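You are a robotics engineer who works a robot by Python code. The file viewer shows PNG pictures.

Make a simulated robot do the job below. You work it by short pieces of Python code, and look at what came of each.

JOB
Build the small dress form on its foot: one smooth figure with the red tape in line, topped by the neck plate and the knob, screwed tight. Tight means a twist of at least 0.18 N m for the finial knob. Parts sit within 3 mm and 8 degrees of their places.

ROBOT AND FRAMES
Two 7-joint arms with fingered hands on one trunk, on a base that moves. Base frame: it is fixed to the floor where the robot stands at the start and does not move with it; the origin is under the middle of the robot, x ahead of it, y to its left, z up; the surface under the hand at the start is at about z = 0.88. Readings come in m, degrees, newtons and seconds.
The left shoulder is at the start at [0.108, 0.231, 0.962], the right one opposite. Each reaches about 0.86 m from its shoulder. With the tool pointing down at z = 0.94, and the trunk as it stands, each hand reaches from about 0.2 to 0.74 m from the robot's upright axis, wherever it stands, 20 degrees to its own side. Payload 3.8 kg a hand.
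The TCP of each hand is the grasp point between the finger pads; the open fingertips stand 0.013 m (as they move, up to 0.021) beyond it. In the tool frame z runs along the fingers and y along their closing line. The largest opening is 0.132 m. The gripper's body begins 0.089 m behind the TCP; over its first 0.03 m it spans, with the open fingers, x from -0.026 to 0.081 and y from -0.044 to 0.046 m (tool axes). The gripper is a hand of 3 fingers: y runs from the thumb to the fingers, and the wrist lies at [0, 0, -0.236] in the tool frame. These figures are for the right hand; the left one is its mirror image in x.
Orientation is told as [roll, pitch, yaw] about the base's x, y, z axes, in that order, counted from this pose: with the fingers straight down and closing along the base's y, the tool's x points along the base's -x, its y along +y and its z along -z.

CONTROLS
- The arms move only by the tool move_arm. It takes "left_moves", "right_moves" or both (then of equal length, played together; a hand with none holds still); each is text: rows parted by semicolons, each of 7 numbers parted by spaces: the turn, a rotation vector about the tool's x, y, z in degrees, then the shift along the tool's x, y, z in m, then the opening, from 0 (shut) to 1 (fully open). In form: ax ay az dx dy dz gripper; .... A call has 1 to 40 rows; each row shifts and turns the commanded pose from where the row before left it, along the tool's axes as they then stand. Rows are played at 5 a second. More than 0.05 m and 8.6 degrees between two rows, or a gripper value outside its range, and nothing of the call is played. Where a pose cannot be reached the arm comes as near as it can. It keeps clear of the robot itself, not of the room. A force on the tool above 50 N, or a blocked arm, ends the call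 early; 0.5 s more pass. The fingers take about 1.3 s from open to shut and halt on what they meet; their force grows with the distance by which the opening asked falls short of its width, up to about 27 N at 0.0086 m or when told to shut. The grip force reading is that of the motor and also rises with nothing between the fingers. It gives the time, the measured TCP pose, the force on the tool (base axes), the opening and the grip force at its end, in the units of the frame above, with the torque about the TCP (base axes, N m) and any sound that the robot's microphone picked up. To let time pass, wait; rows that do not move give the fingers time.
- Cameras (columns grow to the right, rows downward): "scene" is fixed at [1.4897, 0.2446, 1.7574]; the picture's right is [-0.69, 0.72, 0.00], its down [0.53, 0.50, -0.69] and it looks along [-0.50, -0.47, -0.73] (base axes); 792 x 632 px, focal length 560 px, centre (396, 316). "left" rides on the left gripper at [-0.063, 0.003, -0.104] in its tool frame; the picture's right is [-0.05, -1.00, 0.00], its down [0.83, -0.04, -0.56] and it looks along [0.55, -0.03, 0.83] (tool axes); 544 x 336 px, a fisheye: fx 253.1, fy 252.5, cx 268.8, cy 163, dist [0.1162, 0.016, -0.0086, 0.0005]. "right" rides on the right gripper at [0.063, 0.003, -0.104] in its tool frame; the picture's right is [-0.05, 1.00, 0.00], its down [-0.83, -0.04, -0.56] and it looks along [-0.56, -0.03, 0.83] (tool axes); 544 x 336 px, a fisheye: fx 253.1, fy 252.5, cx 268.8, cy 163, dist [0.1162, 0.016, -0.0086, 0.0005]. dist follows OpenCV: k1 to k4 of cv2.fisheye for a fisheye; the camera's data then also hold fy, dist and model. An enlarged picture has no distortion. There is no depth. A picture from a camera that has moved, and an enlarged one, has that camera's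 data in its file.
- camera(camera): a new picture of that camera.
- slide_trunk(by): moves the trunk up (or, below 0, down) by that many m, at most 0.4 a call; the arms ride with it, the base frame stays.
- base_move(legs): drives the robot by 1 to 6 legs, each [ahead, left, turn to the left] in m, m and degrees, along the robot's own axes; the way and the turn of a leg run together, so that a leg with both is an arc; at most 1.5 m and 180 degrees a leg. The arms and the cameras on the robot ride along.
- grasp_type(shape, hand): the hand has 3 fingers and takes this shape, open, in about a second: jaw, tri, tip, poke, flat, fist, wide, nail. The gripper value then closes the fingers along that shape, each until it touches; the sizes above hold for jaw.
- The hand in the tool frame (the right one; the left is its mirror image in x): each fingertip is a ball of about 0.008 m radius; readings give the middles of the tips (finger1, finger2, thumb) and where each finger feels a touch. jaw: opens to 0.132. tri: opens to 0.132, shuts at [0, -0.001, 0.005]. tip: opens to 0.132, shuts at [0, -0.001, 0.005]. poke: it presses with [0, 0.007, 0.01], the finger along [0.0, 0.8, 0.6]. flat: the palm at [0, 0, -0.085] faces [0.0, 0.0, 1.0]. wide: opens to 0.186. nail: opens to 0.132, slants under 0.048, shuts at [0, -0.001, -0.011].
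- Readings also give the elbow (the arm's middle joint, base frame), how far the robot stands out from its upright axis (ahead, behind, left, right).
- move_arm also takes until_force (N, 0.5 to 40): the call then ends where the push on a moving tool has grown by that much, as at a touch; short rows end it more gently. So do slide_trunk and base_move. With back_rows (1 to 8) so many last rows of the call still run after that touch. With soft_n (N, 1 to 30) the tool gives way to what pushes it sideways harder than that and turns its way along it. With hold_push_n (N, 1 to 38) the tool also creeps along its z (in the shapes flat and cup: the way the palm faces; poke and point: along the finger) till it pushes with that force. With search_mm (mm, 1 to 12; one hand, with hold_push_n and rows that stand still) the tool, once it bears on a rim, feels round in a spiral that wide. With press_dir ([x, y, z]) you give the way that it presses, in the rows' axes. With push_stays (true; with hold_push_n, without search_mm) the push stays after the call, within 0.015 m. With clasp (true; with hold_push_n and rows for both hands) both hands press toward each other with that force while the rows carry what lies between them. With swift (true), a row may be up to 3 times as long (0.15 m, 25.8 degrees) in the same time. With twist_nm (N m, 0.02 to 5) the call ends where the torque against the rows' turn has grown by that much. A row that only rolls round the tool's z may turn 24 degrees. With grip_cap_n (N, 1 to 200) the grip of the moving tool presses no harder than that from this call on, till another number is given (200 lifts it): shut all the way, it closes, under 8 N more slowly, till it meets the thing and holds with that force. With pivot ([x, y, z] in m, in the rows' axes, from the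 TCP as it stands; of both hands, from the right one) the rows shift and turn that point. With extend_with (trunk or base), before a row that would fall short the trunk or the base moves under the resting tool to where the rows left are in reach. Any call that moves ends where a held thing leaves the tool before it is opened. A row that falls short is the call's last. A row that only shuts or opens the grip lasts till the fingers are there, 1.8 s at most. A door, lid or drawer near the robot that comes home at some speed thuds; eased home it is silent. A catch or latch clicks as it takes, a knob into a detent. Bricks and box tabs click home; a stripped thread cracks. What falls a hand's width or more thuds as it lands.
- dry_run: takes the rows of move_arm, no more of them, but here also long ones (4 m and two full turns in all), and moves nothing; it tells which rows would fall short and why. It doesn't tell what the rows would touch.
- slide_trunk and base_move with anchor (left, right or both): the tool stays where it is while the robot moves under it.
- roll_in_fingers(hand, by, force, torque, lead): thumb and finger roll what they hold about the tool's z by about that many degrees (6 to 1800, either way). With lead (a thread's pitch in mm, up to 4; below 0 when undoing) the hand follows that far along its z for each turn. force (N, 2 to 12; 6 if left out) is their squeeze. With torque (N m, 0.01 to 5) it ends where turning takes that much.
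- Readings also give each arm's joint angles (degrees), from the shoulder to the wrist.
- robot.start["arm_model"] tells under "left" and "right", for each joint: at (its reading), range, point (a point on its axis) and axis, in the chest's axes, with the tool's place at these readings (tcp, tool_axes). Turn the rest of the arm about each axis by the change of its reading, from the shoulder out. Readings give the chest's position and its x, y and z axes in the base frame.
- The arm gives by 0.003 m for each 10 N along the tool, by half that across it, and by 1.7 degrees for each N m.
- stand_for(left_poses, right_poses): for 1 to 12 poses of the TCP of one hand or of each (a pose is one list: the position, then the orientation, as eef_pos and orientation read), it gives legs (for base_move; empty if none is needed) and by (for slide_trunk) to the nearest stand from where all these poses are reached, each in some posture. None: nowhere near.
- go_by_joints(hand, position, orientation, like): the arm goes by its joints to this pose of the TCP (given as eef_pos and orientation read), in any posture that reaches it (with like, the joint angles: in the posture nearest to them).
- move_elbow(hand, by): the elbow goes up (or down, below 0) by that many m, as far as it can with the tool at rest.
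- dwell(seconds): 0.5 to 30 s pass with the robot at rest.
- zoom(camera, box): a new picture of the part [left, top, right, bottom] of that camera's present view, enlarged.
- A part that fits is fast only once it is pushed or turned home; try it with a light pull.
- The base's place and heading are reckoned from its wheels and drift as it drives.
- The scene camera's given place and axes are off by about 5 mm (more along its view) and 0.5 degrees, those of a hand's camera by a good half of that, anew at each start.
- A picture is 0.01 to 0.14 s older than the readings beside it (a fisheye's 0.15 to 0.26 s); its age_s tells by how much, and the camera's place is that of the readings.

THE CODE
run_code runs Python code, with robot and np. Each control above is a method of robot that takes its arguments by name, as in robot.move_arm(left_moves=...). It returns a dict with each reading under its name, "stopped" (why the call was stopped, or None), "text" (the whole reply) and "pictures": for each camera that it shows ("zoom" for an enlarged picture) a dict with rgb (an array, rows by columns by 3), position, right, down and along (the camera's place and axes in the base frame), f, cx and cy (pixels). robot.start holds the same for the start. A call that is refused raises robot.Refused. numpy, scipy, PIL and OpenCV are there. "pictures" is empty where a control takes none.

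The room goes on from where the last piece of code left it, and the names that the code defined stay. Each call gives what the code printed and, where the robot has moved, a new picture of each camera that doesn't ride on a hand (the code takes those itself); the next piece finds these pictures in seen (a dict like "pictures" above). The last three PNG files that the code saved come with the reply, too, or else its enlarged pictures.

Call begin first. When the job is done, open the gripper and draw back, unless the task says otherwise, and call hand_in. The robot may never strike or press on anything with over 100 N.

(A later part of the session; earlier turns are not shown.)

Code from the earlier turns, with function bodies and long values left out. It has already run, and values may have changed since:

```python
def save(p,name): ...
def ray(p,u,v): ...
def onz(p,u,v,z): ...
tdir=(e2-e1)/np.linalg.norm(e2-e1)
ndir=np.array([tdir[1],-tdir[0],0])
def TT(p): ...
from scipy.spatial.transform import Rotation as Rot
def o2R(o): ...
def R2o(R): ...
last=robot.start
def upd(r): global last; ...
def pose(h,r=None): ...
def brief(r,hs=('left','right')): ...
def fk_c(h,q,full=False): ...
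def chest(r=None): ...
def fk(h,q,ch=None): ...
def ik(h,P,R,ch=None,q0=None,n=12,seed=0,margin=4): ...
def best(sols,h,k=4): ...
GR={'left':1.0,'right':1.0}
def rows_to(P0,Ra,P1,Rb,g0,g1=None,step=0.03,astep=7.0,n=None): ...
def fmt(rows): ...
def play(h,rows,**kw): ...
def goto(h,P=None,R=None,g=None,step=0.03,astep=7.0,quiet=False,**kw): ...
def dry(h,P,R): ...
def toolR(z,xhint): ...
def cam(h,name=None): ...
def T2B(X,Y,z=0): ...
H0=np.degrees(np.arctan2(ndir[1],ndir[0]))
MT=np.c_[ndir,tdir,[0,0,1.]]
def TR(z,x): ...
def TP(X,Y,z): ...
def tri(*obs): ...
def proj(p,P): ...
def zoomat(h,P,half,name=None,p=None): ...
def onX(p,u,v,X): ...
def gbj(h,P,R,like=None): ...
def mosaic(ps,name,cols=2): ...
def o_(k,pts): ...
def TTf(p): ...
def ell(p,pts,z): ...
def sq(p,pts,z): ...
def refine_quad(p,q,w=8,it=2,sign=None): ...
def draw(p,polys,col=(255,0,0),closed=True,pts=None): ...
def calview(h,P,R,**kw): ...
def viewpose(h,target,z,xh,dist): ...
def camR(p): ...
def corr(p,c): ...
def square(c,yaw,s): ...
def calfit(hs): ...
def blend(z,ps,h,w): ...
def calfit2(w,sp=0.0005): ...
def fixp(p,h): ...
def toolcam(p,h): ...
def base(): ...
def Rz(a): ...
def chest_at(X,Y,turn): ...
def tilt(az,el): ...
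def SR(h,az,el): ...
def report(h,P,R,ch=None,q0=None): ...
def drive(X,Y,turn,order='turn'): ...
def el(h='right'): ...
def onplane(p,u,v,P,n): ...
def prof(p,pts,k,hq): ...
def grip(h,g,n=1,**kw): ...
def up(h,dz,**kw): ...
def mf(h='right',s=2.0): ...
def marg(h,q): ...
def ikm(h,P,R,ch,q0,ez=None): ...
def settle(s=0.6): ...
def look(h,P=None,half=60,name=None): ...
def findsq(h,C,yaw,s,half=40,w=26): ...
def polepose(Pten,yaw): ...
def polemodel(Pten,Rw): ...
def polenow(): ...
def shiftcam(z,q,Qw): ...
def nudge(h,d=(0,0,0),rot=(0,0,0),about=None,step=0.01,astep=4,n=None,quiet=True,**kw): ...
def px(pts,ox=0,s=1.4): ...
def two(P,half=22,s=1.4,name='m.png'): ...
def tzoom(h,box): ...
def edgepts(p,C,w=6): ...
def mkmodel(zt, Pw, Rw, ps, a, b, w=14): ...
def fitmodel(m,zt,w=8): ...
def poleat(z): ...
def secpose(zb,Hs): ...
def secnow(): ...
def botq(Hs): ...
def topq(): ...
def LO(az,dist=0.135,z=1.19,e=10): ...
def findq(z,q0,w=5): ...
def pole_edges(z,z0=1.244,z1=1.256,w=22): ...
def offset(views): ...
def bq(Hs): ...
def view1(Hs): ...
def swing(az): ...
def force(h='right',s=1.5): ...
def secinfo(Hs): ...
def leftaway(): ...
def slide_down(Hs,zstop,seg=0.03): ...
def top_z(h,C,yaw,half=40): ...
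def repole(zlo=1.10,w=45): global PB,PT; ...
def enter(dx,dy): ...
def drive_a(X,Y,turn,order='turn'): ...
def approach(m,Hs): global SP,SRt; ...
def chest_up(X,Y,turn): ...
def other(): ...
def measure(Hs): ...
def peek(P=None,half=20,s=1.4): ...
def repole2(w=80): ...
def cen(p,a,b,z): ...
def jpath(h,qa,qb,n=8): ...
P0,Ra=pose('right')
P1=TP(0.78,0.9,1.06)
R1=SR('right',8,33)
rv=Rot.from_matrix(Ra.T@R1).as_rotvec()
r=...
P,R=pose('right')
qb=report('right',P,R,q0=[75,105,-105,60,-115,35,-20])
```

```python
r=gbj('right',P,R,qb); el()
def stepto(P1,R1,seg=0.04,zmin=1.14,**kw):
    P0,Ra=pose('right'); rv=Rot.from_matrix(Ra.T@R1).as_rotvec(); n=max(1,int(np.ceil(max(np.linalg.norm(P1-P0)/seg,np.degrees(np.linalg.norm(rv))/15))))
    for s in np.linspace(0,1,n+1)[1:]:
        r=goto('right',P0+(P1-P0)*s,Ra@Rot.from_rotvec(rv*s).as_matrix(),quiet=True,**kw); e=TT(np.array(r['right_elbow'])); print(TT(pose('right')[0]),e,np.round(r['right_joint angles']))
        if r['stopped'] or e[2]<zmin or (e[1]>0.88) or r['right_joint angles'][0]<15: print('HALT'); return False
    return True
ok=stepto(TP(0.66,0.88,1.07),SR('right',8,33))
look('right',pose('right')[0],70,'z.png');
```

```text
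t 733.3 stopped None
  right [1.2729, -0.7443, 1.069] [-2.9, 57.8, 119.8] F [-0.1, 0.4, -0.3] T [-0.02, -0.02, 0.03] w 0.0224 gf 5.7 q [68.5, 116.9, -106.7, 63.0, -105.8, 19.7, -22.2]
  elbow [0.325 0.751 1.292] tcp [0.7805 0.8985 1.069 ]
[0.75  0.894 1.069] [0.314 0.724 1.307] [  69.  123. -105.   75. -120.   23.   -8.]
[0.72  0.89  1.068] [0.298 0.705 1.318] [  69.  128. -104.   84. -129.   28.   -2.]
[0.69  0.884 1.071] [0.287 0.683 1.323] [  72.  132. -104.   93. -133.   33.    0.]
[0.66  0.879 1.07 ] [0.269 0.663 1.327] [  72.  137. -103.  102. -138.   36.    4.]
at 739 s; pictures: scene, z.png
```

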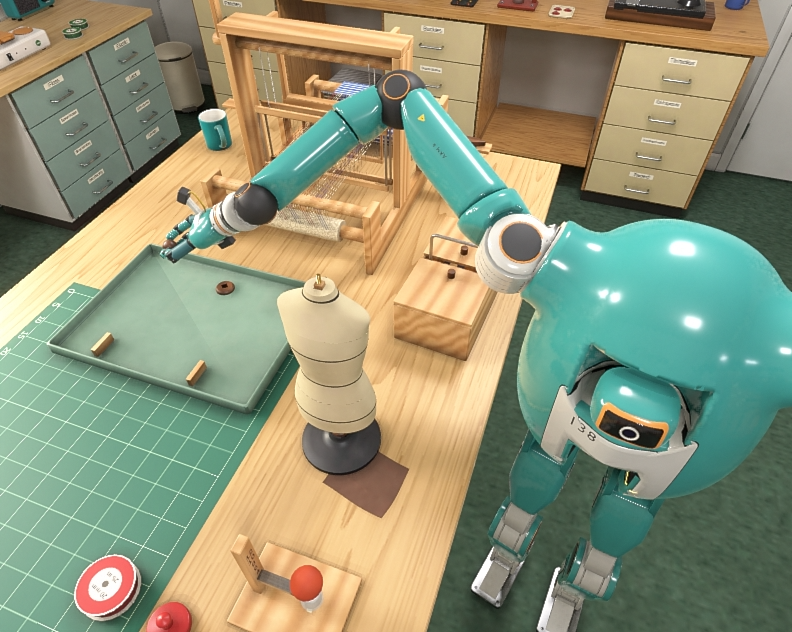

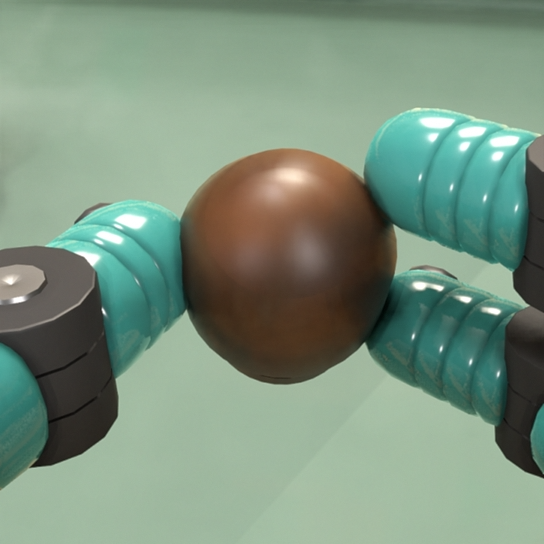

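```python
def shiftbase(dX,dY=0):
    b,hd=base(); v=Rz(-hd)@(ndir*dX+tdir*dY); r=upd(robot.base_move(legs=[[float(v[0]),float(v[1]),0]])); print('base',r['stopped'],TT(base()[0]),round(base()[1]-H0,1)); el()
shiftbase(-0.11)
P=TTf(pose('right')[0])
ok=stepto(TP(P[0],0.885,0.92),SR('right',8,33))
if ok:
    r=nudge('right',[0,0,-0.019],step=0.001,until_force=1.8,quiet=False); print(force().round(2)); el()
    look('right',pose('right')[0],70,'z.png'); zs=zoomat('scene',TP(0.54,0.87,0.91),35,'z2.png')
```

```text
base None [-0.326  0.854  0.   ] 79.5
  elbow [0.161 0.662 1.325] tcp [0.5511 0.8802 1.0686]
[0.55  0.88  1.036] [0.168 0.669 1.316] [  75.  134. -110.  101. -146.   35.   13.]
[0.552 0.883 0.995] [0.186 0.688 1.303] [  78.  129. -118.   99. -154.   36.   23.]
[0.551 0.882 0.957] [0.199 0.701 1.287] [  83.  126. -129.   97. -163.   35.   33.]
[0.552 0.885 0.937] [0.2   0.685 1.253] [ 107.  129. -147.   94. -164.   37.   26.]
  stopped: None F [1.1 0.3 0.1] tcp [0.552  0.8844 0.9318] None
[ 0.04 -0.02 -0.12]
  elbow [0.202 0.694 1.258] tcp [0.552  0.8841 0.9319]
at 749 s; pictures: scene, z.png, z2.png
```

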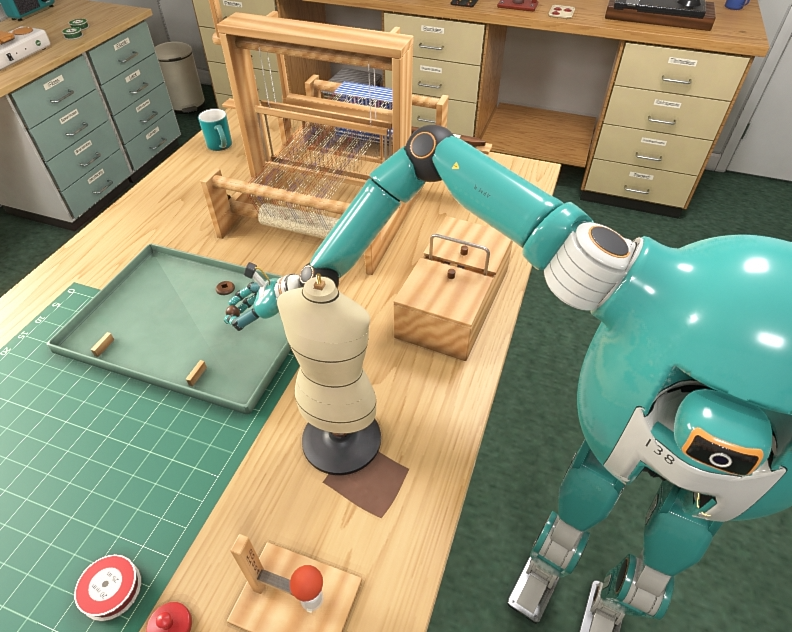

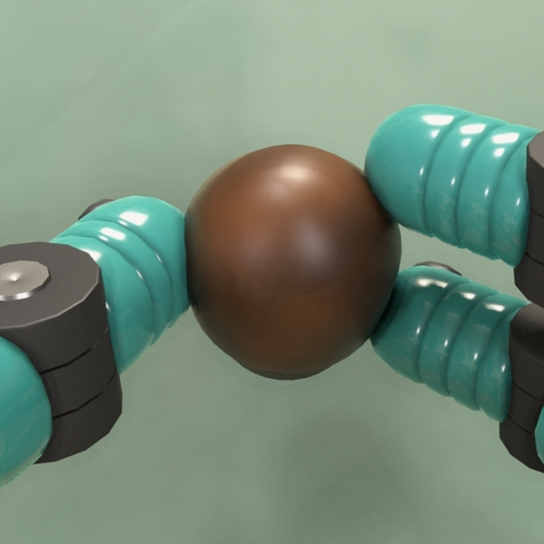

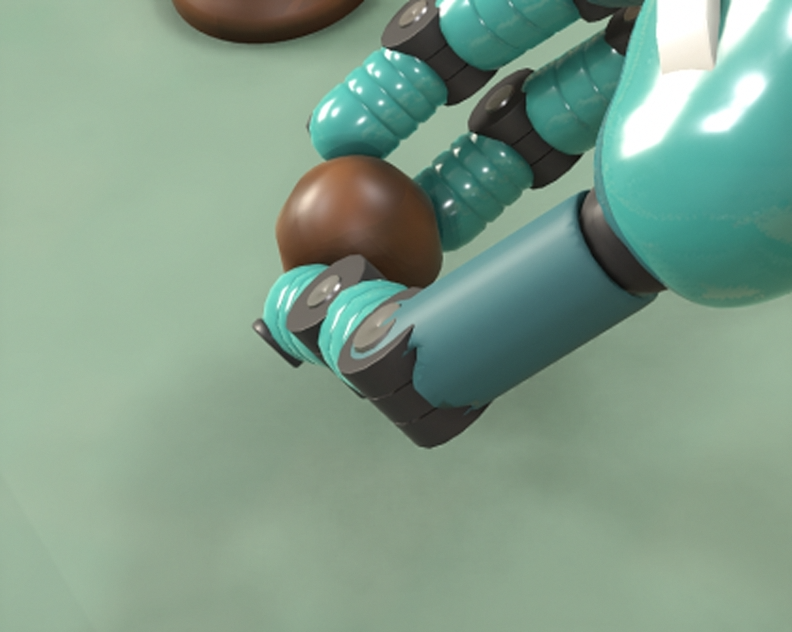

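```python
print(R2o(pose('right')[1]),(MT.T@pose('right')[1]).round(2))
q0=np.array(last['right_joint angles'])
for az in (8,-10,-20,-30):
    q,er,pts=ikm('right',TP(0.58,0.885,0.905),SR('right',az,33),chest(),q0,ez=1.18); print(az,round(er,3),q.round(0),TT(pts[3]),TT(pts[5]))
    print(dry('right',TP(0.58,0.885,0.92),SR('right',az,33))[:120])
```

```text
[-1.000e-01  5.660e+01  1.222e+02] [[ 0.55  0.14  0.83]
 [ 0.07 -0.99  0.11]
 [ 0.83 -0.   -0.55]]
8 0.005 [ -31.  111.  -30.   84. -163.   30.   55.] [0.225 0.775 1.272] [0.386 0.867 1.038]
right hand would fall short: row 1 (row 1: joint 3, 5 at its end (1 is at the shoulder); short by 0.021 m and 1.0 degree
-10 0.0 [  -3.  106.  -45.   83. -142.   47.   38.] [0.232 0.773 1.245] [0.385 0.92  1.034]
every row is in reach
right fingertips at the last pose, as now bent (base frame): [[1.162, -0.581, 0.928], [1.157, -0.5
-20 0.0 [  57.  103. -107.   78. -133.   52.   39.] [0.236 0.812 1.245] [0.394 0.953 1.034]
every row is in reach
right fingertips at the last pose, as now bent (base frame): [[1.159, -0.578, 0.928], [1.157, -0.5
-30 0.0 [  59.   98. -107.   71. -123.   59.   36.] [0.238 0.835 1.229] [0.408 0.984 1.034]
every row is in reach
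right fingertips at the last pose, as now bent (base frame): [[1.158, -0.575, 0.928], [1.157, -0.5
at 749 s; pictures: scene
```

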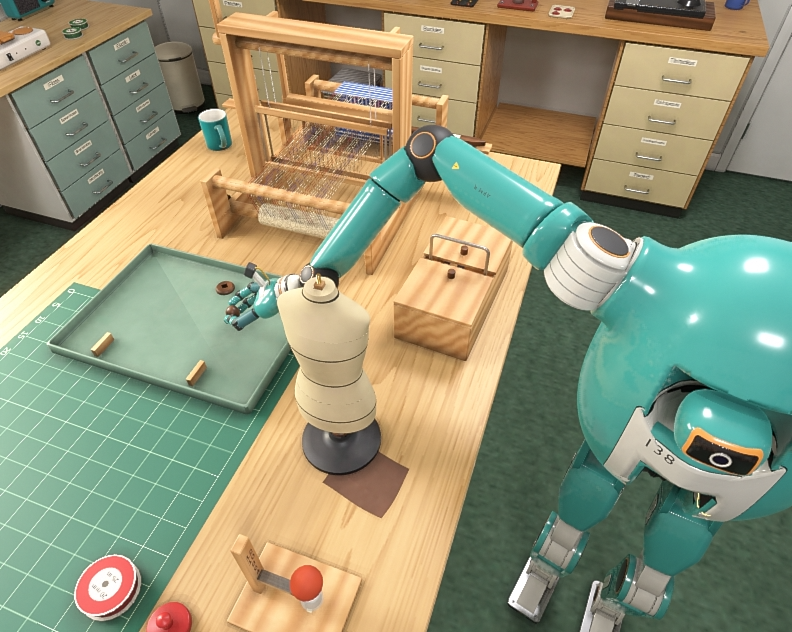

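```python
ok=stepto(TP(0.565,0.875,0.935),SR('right',-12,33)) and stepto(TP(0.565,0.875,0.918),SR('right',-12,33))
if ok:
    r=nudge('right',[0,0,-0.016],step=0.001,until_force=1.8,quiet=False); print(force().round(2)); el()
    look('right',pose('right')[0],70,'z.png'); zs=zoomat('scene',TP(0.555,0.86,0.91),35,'z2.png')
```

```text
[0.558 0.879 0.933] [0.215 0.729 1.278] [  96.  119. -142.   92. -155.   44.   35.]
[0.564 0.877 0.936] [0.223 0.768 1.276] [  96.  113. -143.   88. -144.   50.   37.]
[0.566 0.874 0.917] [0.226 0.788 1.274] [  92.  109. -145.   87. -145.   47.   44.]
  stopped: stopped in row 12 (right hand): the force on the tool changed by as much as was asked; the commanded pose now lies on the row's line, as far along as the tool got F [ 0.3 -0.8 -0.5] tcp [0.5645 0.8735 0.9097] None
[0.26 0.12 0.32]
  elbow [0.226 0.787 1.266] tcp [0.5647 0.8718 0.9096]
at 756 s; pictures: scene, z.png, z2.png
```

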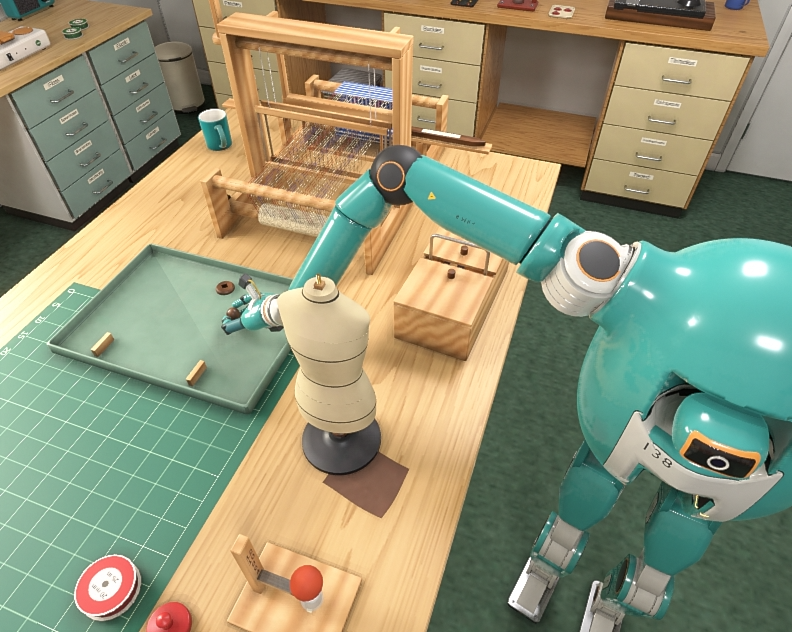

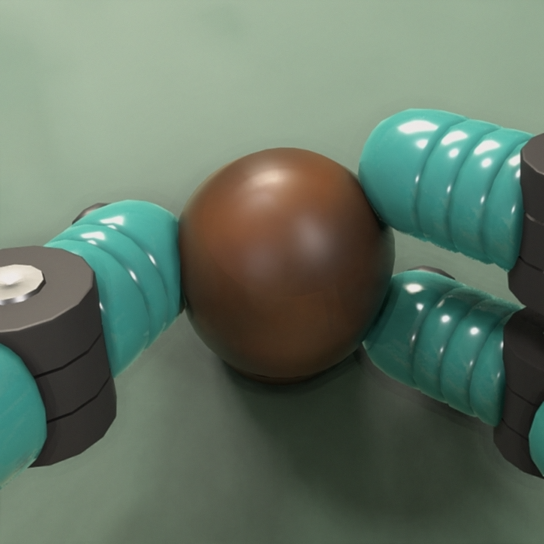

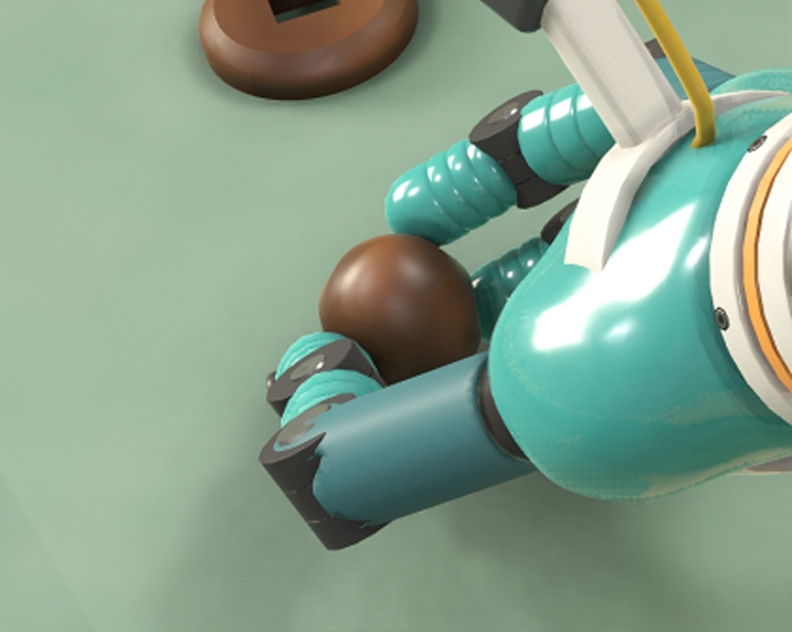

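```python
r=nudge('right',[0,0,-0.004],step=0.0005,until_force=2.5,quiet=False); print(force().round(2)); el()
r=play('right',[[0,0,0,0,0,0,g] for g in (0.17,0.2,0.23,0.26,0.3,0.36)]); GR['right']=0.36; settle(1.0)
a=look('right',pose('right')[0],70)
r=up('right',0.05,step=0.008,quiet=True); el()
b=look('right',TP(0.568,0.872,0.903),70); mosaic([a,b],'m.png'); zs=zoomat('scene',TP(0.555,0.86,0.91),35,'z2.png')
```

```text
stopped: stopped in row 5 (right hand): the force on the tool changed by as much as was asked; the commanded pose now lies on the row's line, as far along as the tool got F [ 0.4 -0.5  1.7] tcp [0.5643 0.8721 0.9094] None
[-0.07 -0.03  1.22]
  elbow [0.227 0.787 1.265] tcp [0.5643 0.8721 0.9093]
  elbow [0.214 0.748 1.287] tcp [0.5643 0.8727 0.9634]
at 766 s; pictures: scene, m.png, z2.png
```

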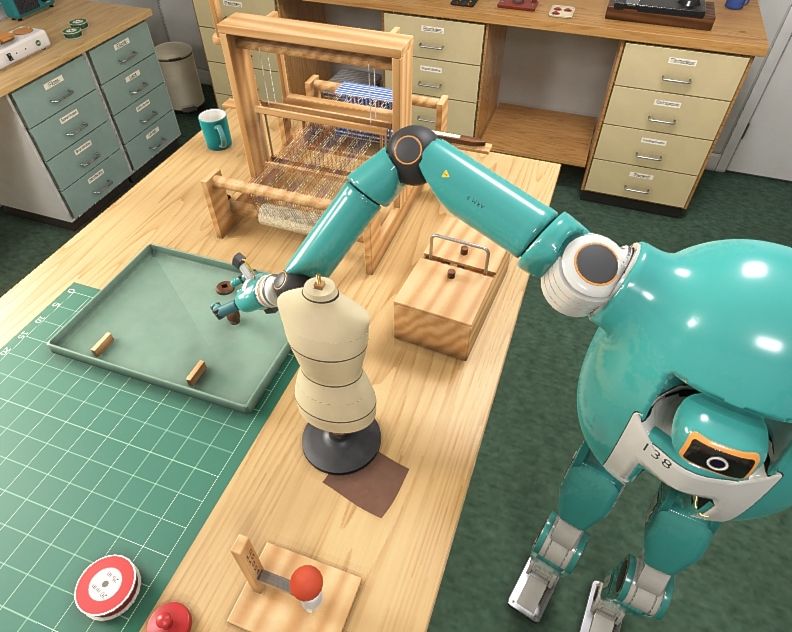

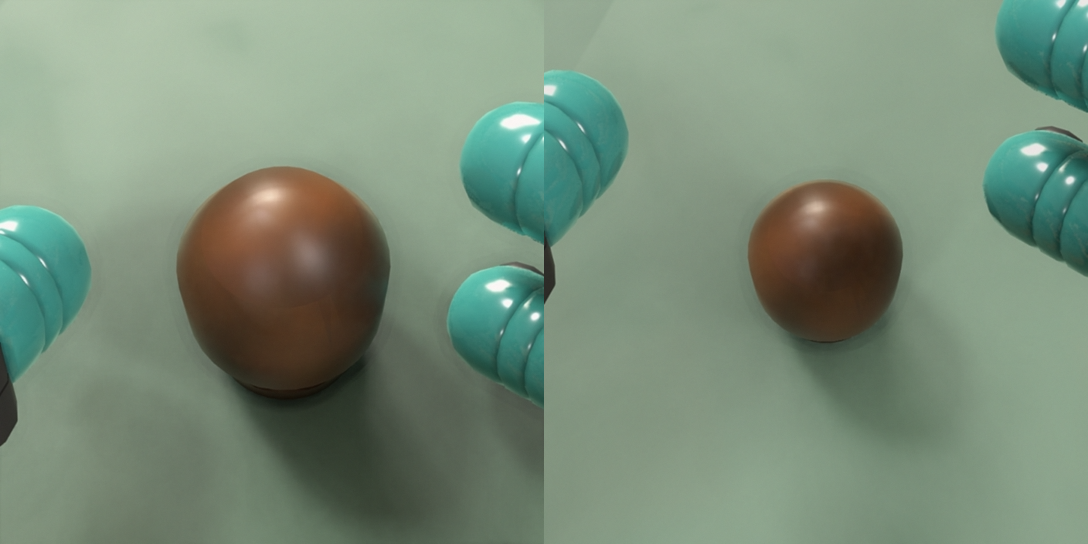

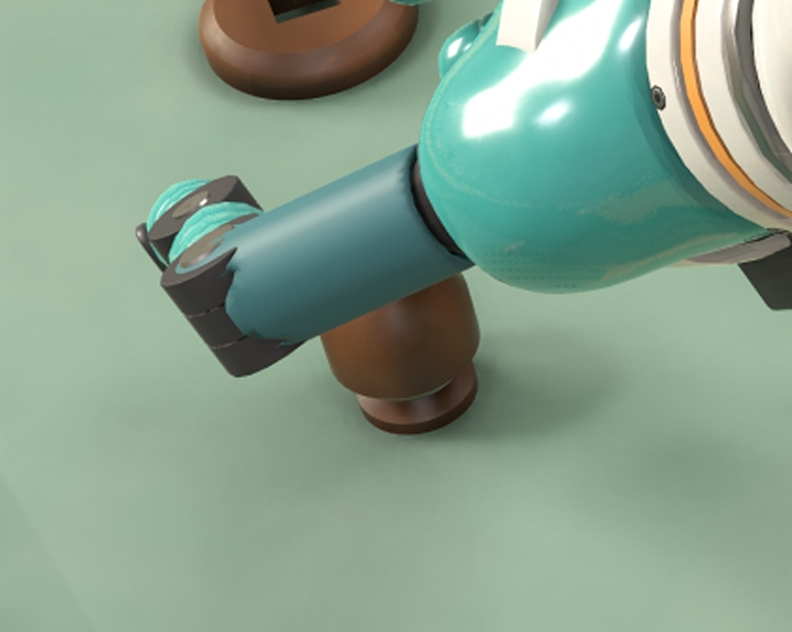

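```python
ok=stepto(TP(0.565,0.81,0.985),SR('right',-14,25))
PL0=TP(0.64,0.79,0.89)
pl1=look('right',PL0,32,'z.png')
```

```text
[0.564 0.841 0.973] [0.206 0.732 1.291] [  75.  122. -119.   96. -148.   52.   37.]
[0.567 0.811 0.985] [0.201 0.722 1.296] [  73.  124. -120.   97. -154.   54.   42.]
at 768 s; pictures: scene, z.png
```

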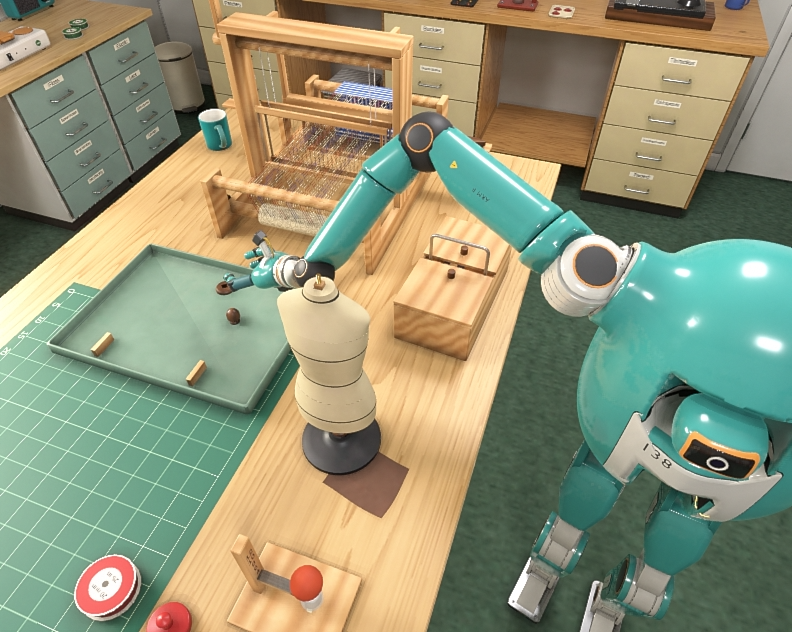

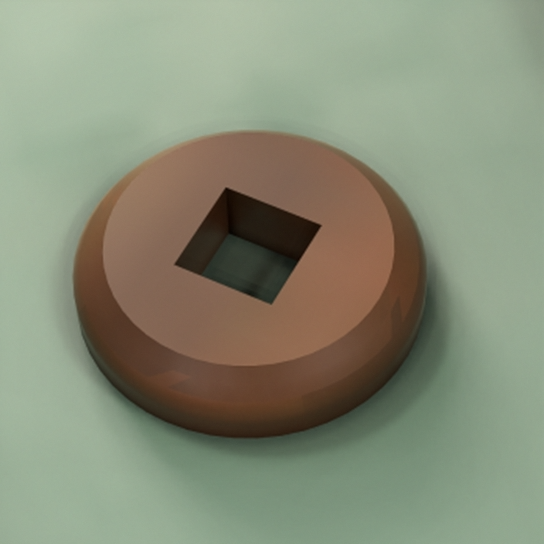

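```python
cb=onz(pl1,230,233,0.8835); o,d=ray(pl1,226,187); s=((cb-o)[:2]@d[:2])/(d[:2]@d[:2]); zt=(o+s*d)[2]; print('top z',zt)
qp=refine_quad(pl1,[(226,187),(322,225),(272,305),(174,264)],w=4); print(sq(pl1,qp,zt))
print('top circle',ell(pl1,[(103,245),(130,178),(250,131),(370,180),(394,245),(355,322),(250,365),(140,322)],zt))
for zz in (0.8835,0.887,0.889): print(zz,'outer',ell(pl1,[(73,285),(90,352),(150,412),(250,437),(350,412),(410,350),(427,285)],zz))
Cp=onz(pl1,*qp.mean(0),zt); n_=np.array(pl1['right']); 
for u,v in [(250,365),(250,398),(250,437)]:
    x=onplane(pl1,u,v,Cp,n_); print(round(np.linalg.norm((x-Cp)[:2]),4))
for rr in (0.0195,0.02,0.0205):
    f=-(Cp-pl1['position']);f[2]=0;f/=np.linalg.norm(f); print(rr,[onplane(pl1,u,v,Cp+f*rr,f)[2].round(4) for u,v in [(250,398),(250,437)]])
```

```text
top z 0.8925579596386839
(array([0.6437, 0.7922]), array([12.9, 13. , 13. , 12.9]), -43.5)
top circle [644.1 792.1  34.2  34.8 115.3]
0.8835 outer [645.1 792.   43.2  45.5  86.5]
0.887 outer [642.6 792.6  42.5  44.7  86.5]
0.889 outer [641.1 792.9  42.1  44.2  86.5]
0.0359
0.0387
0.0419
0.0195 [np.float64(0.8893), np.float64(0.8809)]
0.02 [np.float64(0.8901), np.float64(0.8817)]
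0.0205 [np.float64(0.8909), np.float64(0.8825)]
at 768 s; pictures: none, as the robot has not moved
```

```python
ok=stepto(TP(0.52,0.8,1.0),SR('right',0,75))
if ok:
    shiftbase(0.113)
    print(dry('right',TP(0.643,0.792,0.93),SR('right',0,89))[:200])
```

```text
[0.555 0.809 0.99 ] [0.185 0.695 1.307] [  73.  130. -114.   96. -135.   44.   19.]
[0.542 0.805 0.993] [0.175 0.685 1.323] [  70.  133. -109.   92. -108.   39.   -9.]
[0.53  0.805 0.996] [0.178 0.685 1.314] [  74.  133. -108.   82.  -80.   46.  -40.]
[0.52  0.799 1.001] [0.189 0.696 1.3  ] [  80.  130. -111.   68.  -64.   59.  -61.]
base None [-0.212  0.848  0.   ] 79.6
  elbow [0.304 0.697 1.302] tcp [0.6343 0.7982 1.0001]
every row is in reach
right fingertips at the last pose, as now bent (base frame): [[1.097, -0.688, 0.923], [1.088, -0.666, 0.924], [1.151, -0.65, 0.925]]
at 773 s; pictures: scene
```

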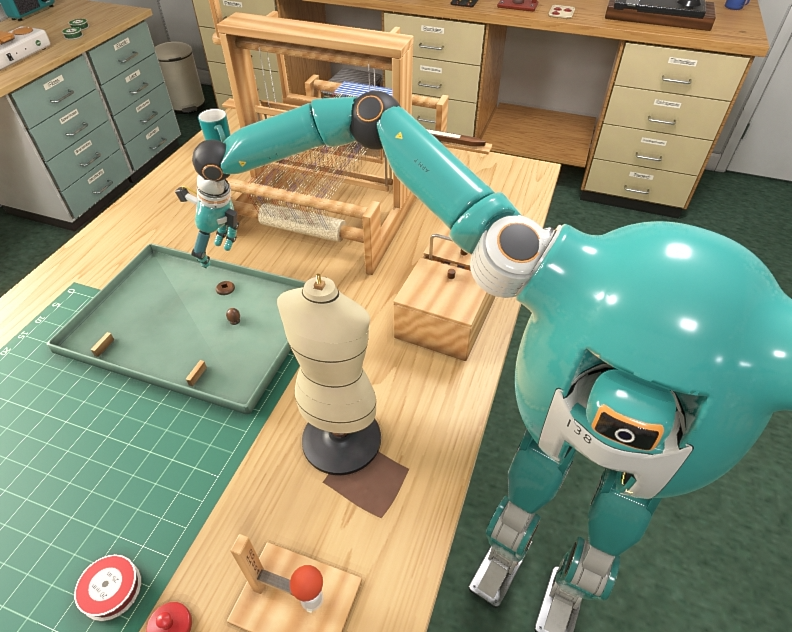

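```python
GR['right']=0.44
ok=stepto(TP(0.642,0.792,0.93),SR('right',0,88.5))
z=look('right',TP(0.643,0.792,0.8926),45); q0=proj(z,square(TP(0.6437,0.7922,0.8926),-43.5,0.013)); q=findq(z,q0); save(dict(rgb=draw(z,[q])),'z.png'); print(sq(z,q,0.8926)); look('right',name='r.png');
```

```text
[0.638 0.795 0.965] [0.326 0.734 1.288] [  84.  121. -125.   56.  -49.   62.  -72.]
[0.645 0.794 0.929] [0.348 0.807 1.244] [  70.  103. -148.   36.   -3.   68.  -93.]
(array([0.64  , 0.7932]), array([13., 13., 13., 13.]), -43.5)
at 776 s; pictures: scene, z.png, r.png
```

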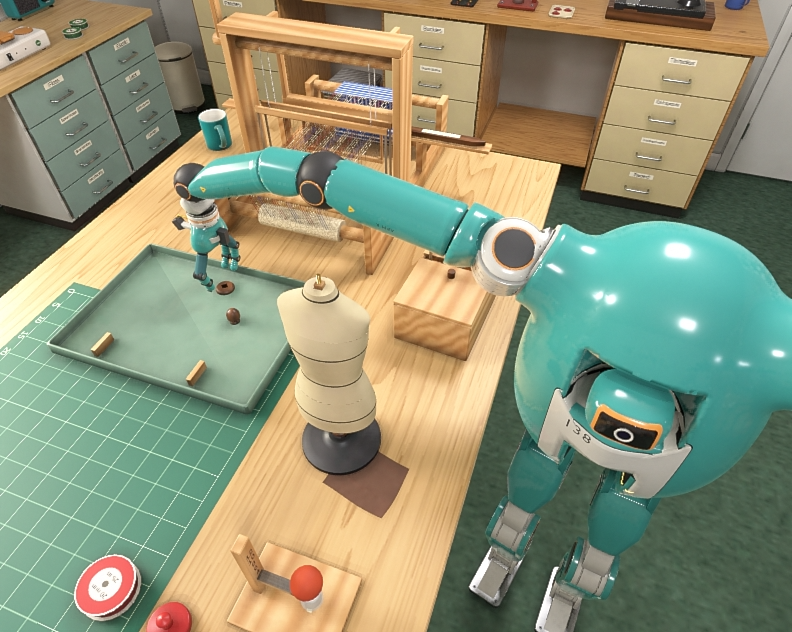

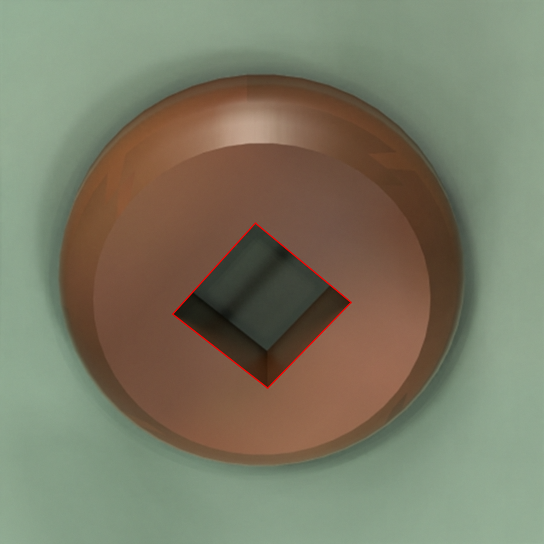

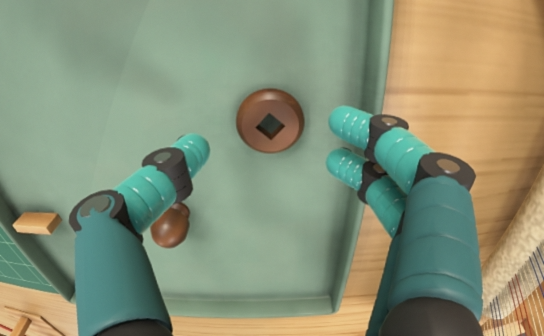

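```python
pp=look('right'); print('rim',TT(onz(pp,378,120,0.91)),TT(onz(pp,388,120,0.91)))
Cp=onz(z,*q.mean(0),0.8926)
Rg=SR('right',0,88.5); Pg=Cp.copy(); Pg[2]=0.905; Pg=Pg-Rg[:,1]*0.0005
print(dry('right',Pg-[0,0,0.01],Rg)[:200])
r=goto('right',Pg,Rg,g=0.37,step=0.004,until_force=3); settle(); el()
z=look('right',Cp,55); q=findq(z,proj(z,square(Cp,-43.5,0.013))); Cp=onz(z,*q.mean(0),0.8926); P,R=pose('right'); print('plate in tool',(R.T@(Cp-P)).round(4),(MT.T@R).round(3))
look('right',name='r.png'); zs=zoomat('scene',TP(0.632,0.773,0.9),30,'z2.png')
```

```text
rim [0.65  0.735 0.91 ] [0.65  0.729 0.91 ]
every row is in reach
right fingertips at the last pose, as now bent (base frame): [[1.091, -0.686, 0.889], [1.08, -0.664, 0.888], [1.153, -0.644, 0.89]]
t 777.9 stopped None
  right [1.1189, -0.6601, 0.9038] [-0.1, 1.4, 114.2] F [0.2, 0.1, 0.5] T [0.0, -0.01, 0.01] w 0.0496 gf 0.0 q [56.4, 101.9, -134.8, 38.2, -3.9, 64.0, -91.6]
  elbow [0.35  0.799 1.24 ] tcp [0.6405 0.7926 0.9053]
plate in tool [ 0.0005 -0.0004  0.0127] [[ 0.999 -0.003  0.031]
 [-0.004 -1.     0.012]
 [ 0.031 -0.012 -0.999]]
at 779 s; pictures: scene, r.png, z2.png
```

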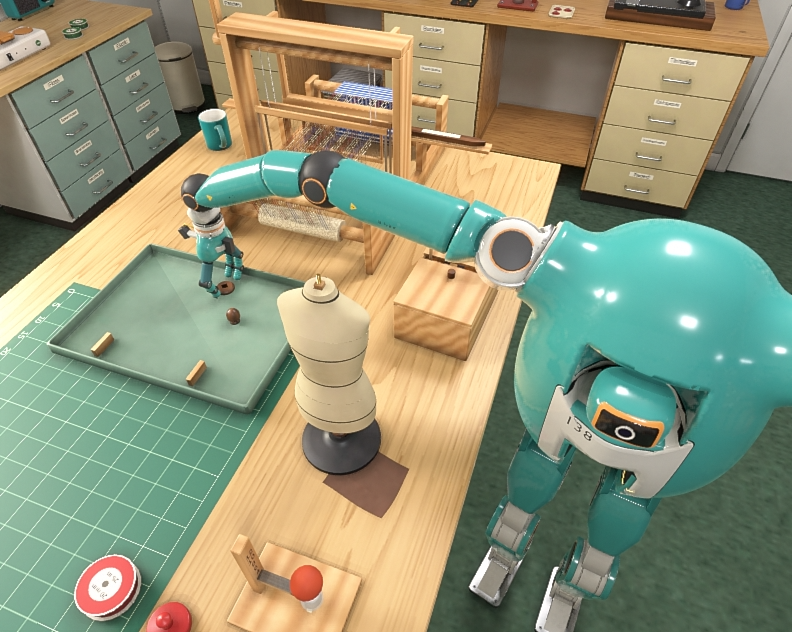

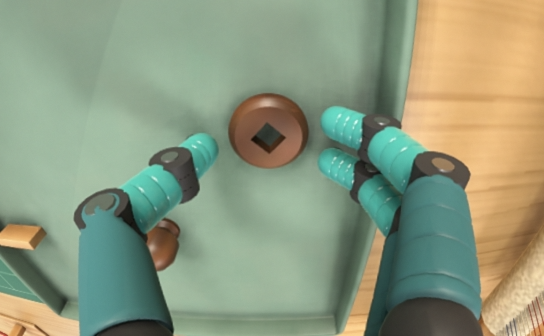

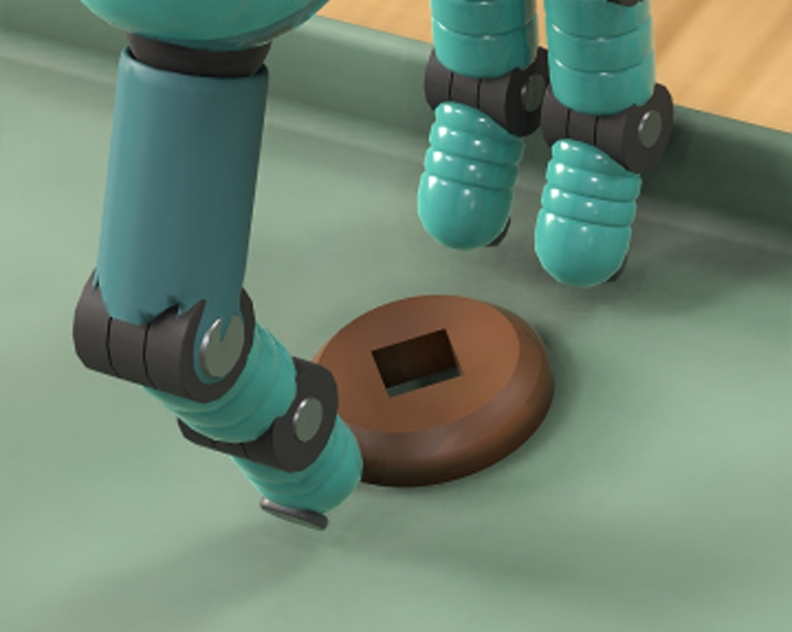

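```python
r=nudge('right',[0,0,-0.013],step=0.001,until_force=2,quiet=False); print(force().round(2),last.get('right_touch'),last['right_fingertips']); el()
zs=zoomat('scene',TP(0.632,0.773,0.9),30,'z2.png')
Pw=onz(z,*q.mean(0),0.8926)
BOX=[218,85,318,185]
zt0=toolcam(tzoom('right',BOX),'right'); save(zt0,'z.png')
```

```text
stopped: stopped in row 6 (right hand): the force on the tool changed by as much as was asked; the commanded pose now lies on the row's line, as far along as the tool got F [-0.3  0.  -0.7] tcp [0.6421 0.7934 0.9037] None
[ 0.13 -0.14  0.08] None [[0.0122, 0.0319, 0.0054], [-0.0117, 0.0325, 0.0055], [0.0003, -0.0341, 0.004]]
  elbow [0.351 0.797 1.241] tcp [0.6406 0.7929 0.9038]
at 782 s; pictures: scene, z2.png, z.png
```

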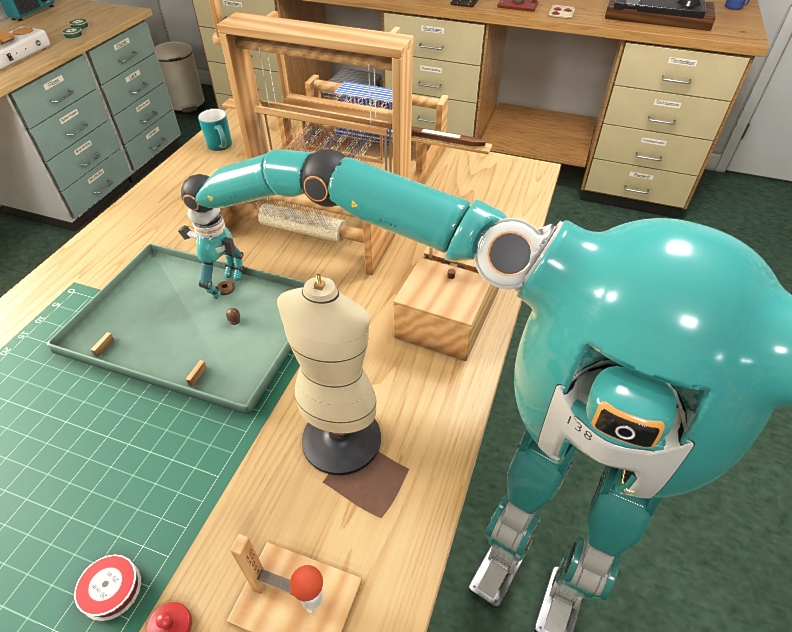

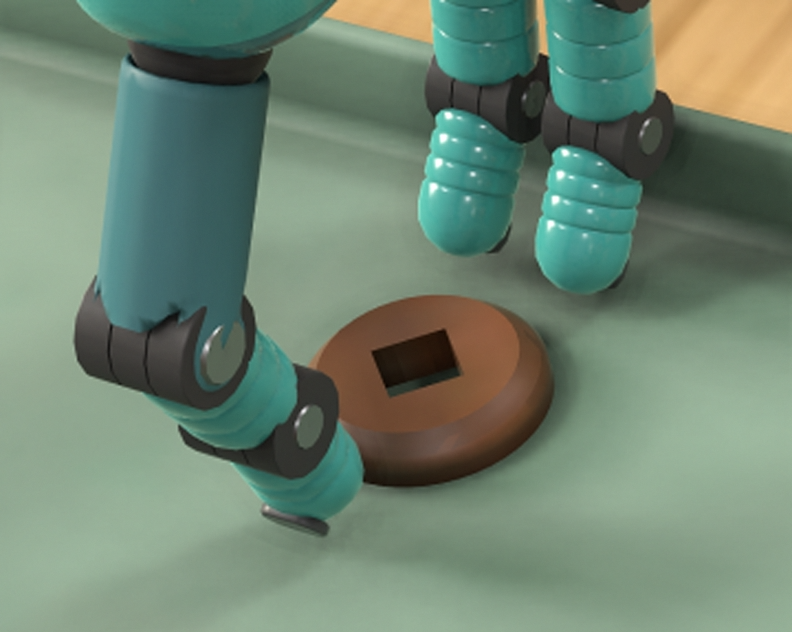

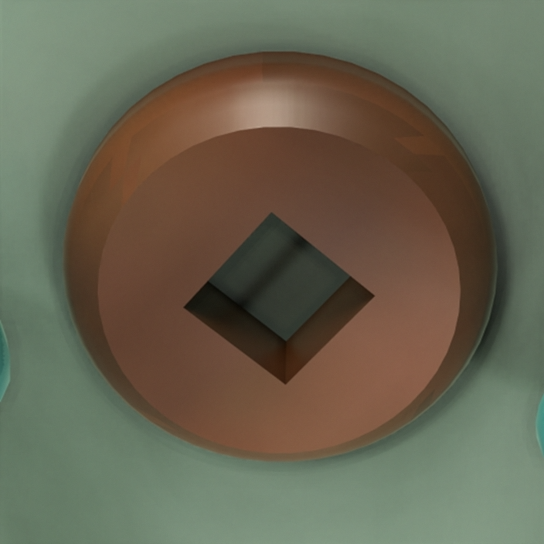

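```python
r=nudge('right',[0,0,-0.011],step=0.001,until_force=3,quiet=False); print(force().round(2),last.get('right_touch'),last['right_fingertips'],last['right_ft_torque']); el()
zs=zoomat('scene',TP(0.632,0.773,0.9),30,'z2.png'); look('right',name='r.png');
```

```text
stopped: stopped in row 7 (right hand): the force on the tool changed by as much as was asked; the commanded pose now lies on the row's line, as far along as the tool got F [-0.2 -0.5  0. ] tcp [0.6394 0.7926 0.9012] None
[0.22 0.22 0.19] None [[0.0122, 0.0319, 0.0054], [-0.0125, 0.0313, 0.0051], [0.0003, -0.0341, 0.004]] [0.0, 0.01, 0.0]
  elbow [0.35  0.795 1.24 ] tcp [0.6402 0.7927 0.9027]
at 786 s; pictures: scene, z2.png, r.png
```

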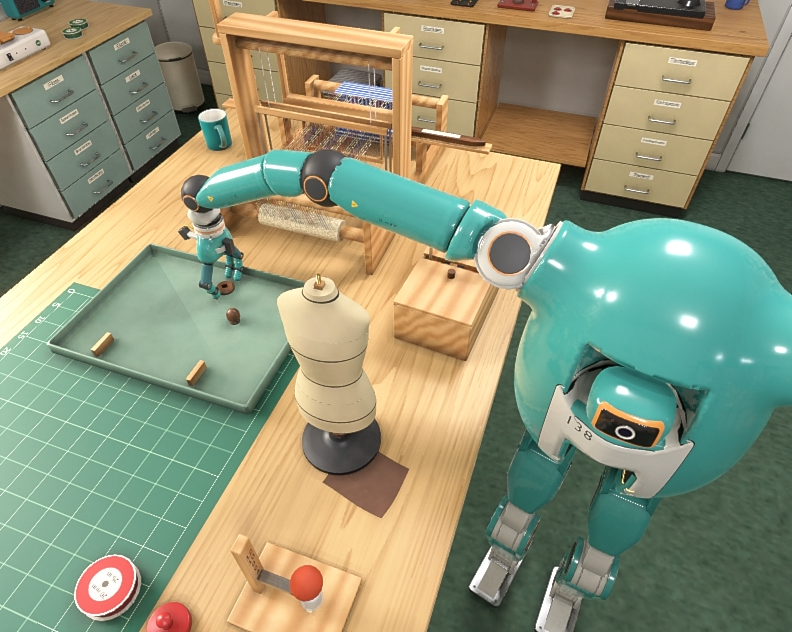

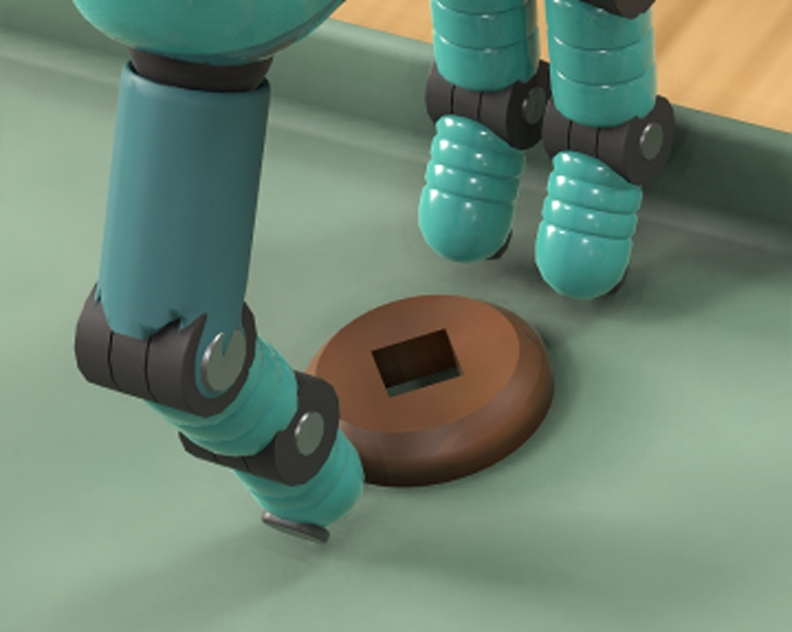

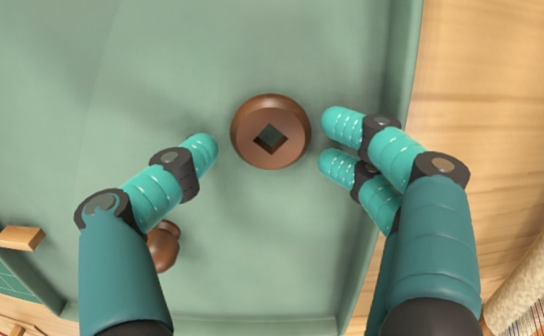

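```python
nudge('right',[0,0,0.025],step=0.008)
Rg=Rot.from_rotvec(MT@np.radians([0,-1.2,0])).as_matrix()@SR('right',-88.5,90)
Pg=Cp.copy(); Pg[2]=0.928; print(dry('right',Pg,Rg)[:150])
r=goto('right',Pg,Rg); el()
Pg[2]=0.908; r=goto('right',Pg,Rg,step=0.004,until_force=3); settle(); el()
z=look('right',Cp,55); q=findq(z,proj(z,square(Cp,-43.5,0.013))); print(sq(z,q,0.8926)); Cp=onz(z,*q.mean(0),0.8926); P,R=pose('right'); d=MT.T@(Cp-P); print('plate in tool',(R.T@(Cp-P)).round(4),(MT.T@R).round(3))
r=nudge('right',[d[0],d[1],-0.002],n=2)
r=nudge('right',[0,0,-0.014],step=0.001,until_force=3,quiet=False); print(force().round(2),last.get('right_touch'),last['right_fingertips']); el()
zs=zoomat('scene',TP(0.632,0.773,0.9),30,'z2.png'); look('right',name='r.png');
```

```text
every row is in reach
right fingertips at the last pose, as now bent (base frame): [[1.095, -0.637, 0.922], [1.117, -0.627, 0.922], [1.135, -0.691, 0.
t 790.9 stopped None
  right [1.1206, -0.6615, 0.9278] [-1.1, 0.0, 25.5] F [0.4, 0.0, 0.2] T [-0.02, 0.04, -0.02] w 0.0498 gf 0.1 q [53.0, 104.1, -124.4, 36.7, -11.7, 67.8, 0.0]
  elbow [0.349 0.792 1.244] tcp [0.6421 0.794  0.9278]
t 792.2 stopped None
  right [1.1199, -0.6612, 0.9069] [-1.0, 0.0, 26.1] F [0.1, -0.3, 0.1] T [0.0, -0.01, -0.01] w 0.0498 gf 0.1 q [49.5, 102.3, -124.5, 37.0, -7.9, 65.7, -1.8]
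  elbow [0.353 0.796 1.234] tcp [0.6415 0.7935 0.907 ]
(array([0.642, 0.794]), array([13. , 13. , 12.9, 12.9]), -43.6)
plate in tool [-0.0003 -0.0002  0.0146] [[ 0.029 -0.999  0.017]
 [-1.    -0.029  0.001]
 [-0.    -0.017 -1.   ]]
  stopped: stopped in row 8 (right hand): the force on the tool changed by as much as was asked; the commanded pose now lies on the row's line, as far along as the tool got F [0.3 0.5 0.3] tcp [0.6414 0.7932 0.9029] None
[ 0.    0.3  -0.07] None [[0.0122, 0.0319, 0.0054], [-0.0125, 0.0313, 0.0051], [0.0003, -0.0341, 0.004]]
  elbow [0.352 0.799 1.235] tcp [0.6405 0.7932 0.9036]
at 798 s; pictures: scene, z2.png, r.png
```

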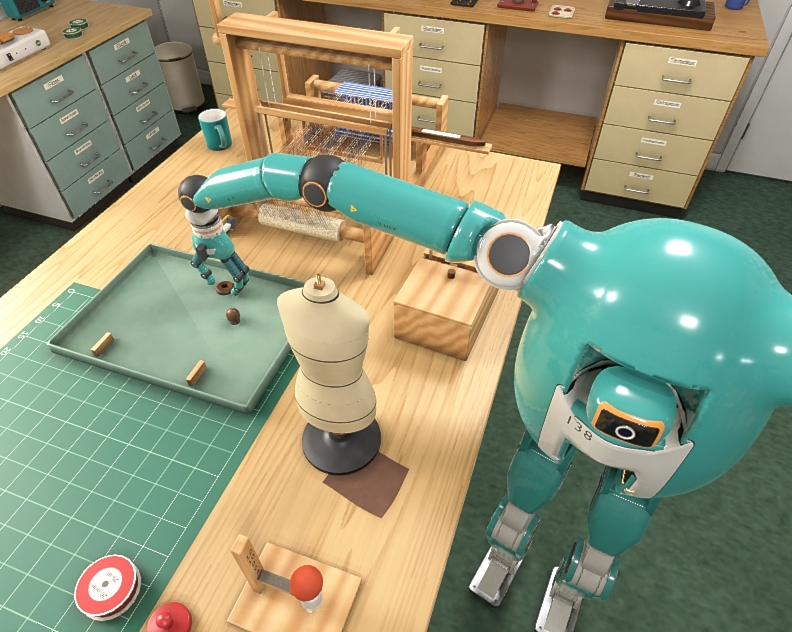

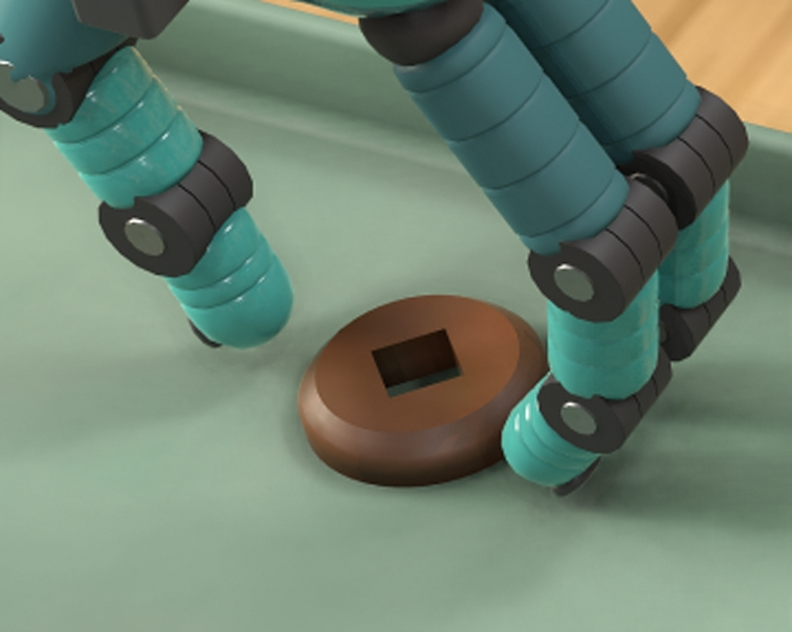

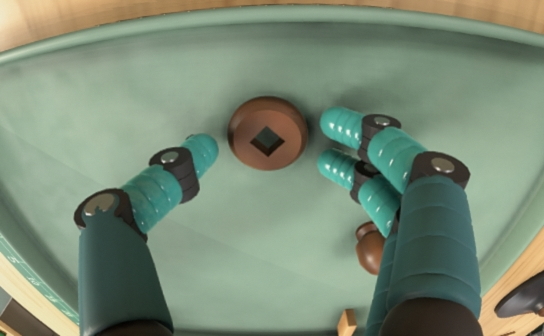

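```python
for i in range(8):
    nudge('right',[0,0,-0.001],n=1); F=force(s=1.0); print(TTf(pose('right')[0]).round(4),F.round(2),last.get('right_touch'),last['right_fingertips'])
    if F[2]>1.5: break
zs=zoomat('scene',TP(0.632,0.773,0.9),30,'z2.png')
```

```text
[0.6405 0.7932 0.9025] [0.09 0.08 0.08] None [[0.0122, 0.0319, 0.0054], [-0.0125, 0.0313, 0.0051], [0.0003, -0.0341, 0.004]]
[0.641  0.7937 0.9015] [ 0.19  0.05 -0.08] None [[0.0122, 0.0319, 0.0054], [-0.0125, 0.0313, 0.0051], [0.0003, -0.0341, 0.004]]
[0.6404 0.7933 0.9013] [-0.06 -0.16  0.84] [None, [-0.0123, 0.0332, 0.0161], None] [[0.0122, 0.0319, 0.0054], [-0.0125, 0.0313, 0.0051], [0.0003, -0.0341, 0.004]]
[0.64   0.7933 0.9012] [-0.22 -0.21  0.92] [None, [-0.0105, 0.0318, 0.015], None] [[0.0122, 0.0319, 0.0054], [-0.0125, 0.0313, 0.0051], [0.0003, -0.0341, 0.004]]
[0.6396 0.7941 0.9007] [ 0.06 -0.05  3.44] [[0.0111, 0.0321, 0.0144], [-0.0117, 0.0317, 0.0138], None] [[0.0122, 0.0319, 0.0054], [-0.0122, 0.0329, 0.005], [0.0003, -0.0341, 0.004]]
at 805 s; pictures: scene, z2.png
```

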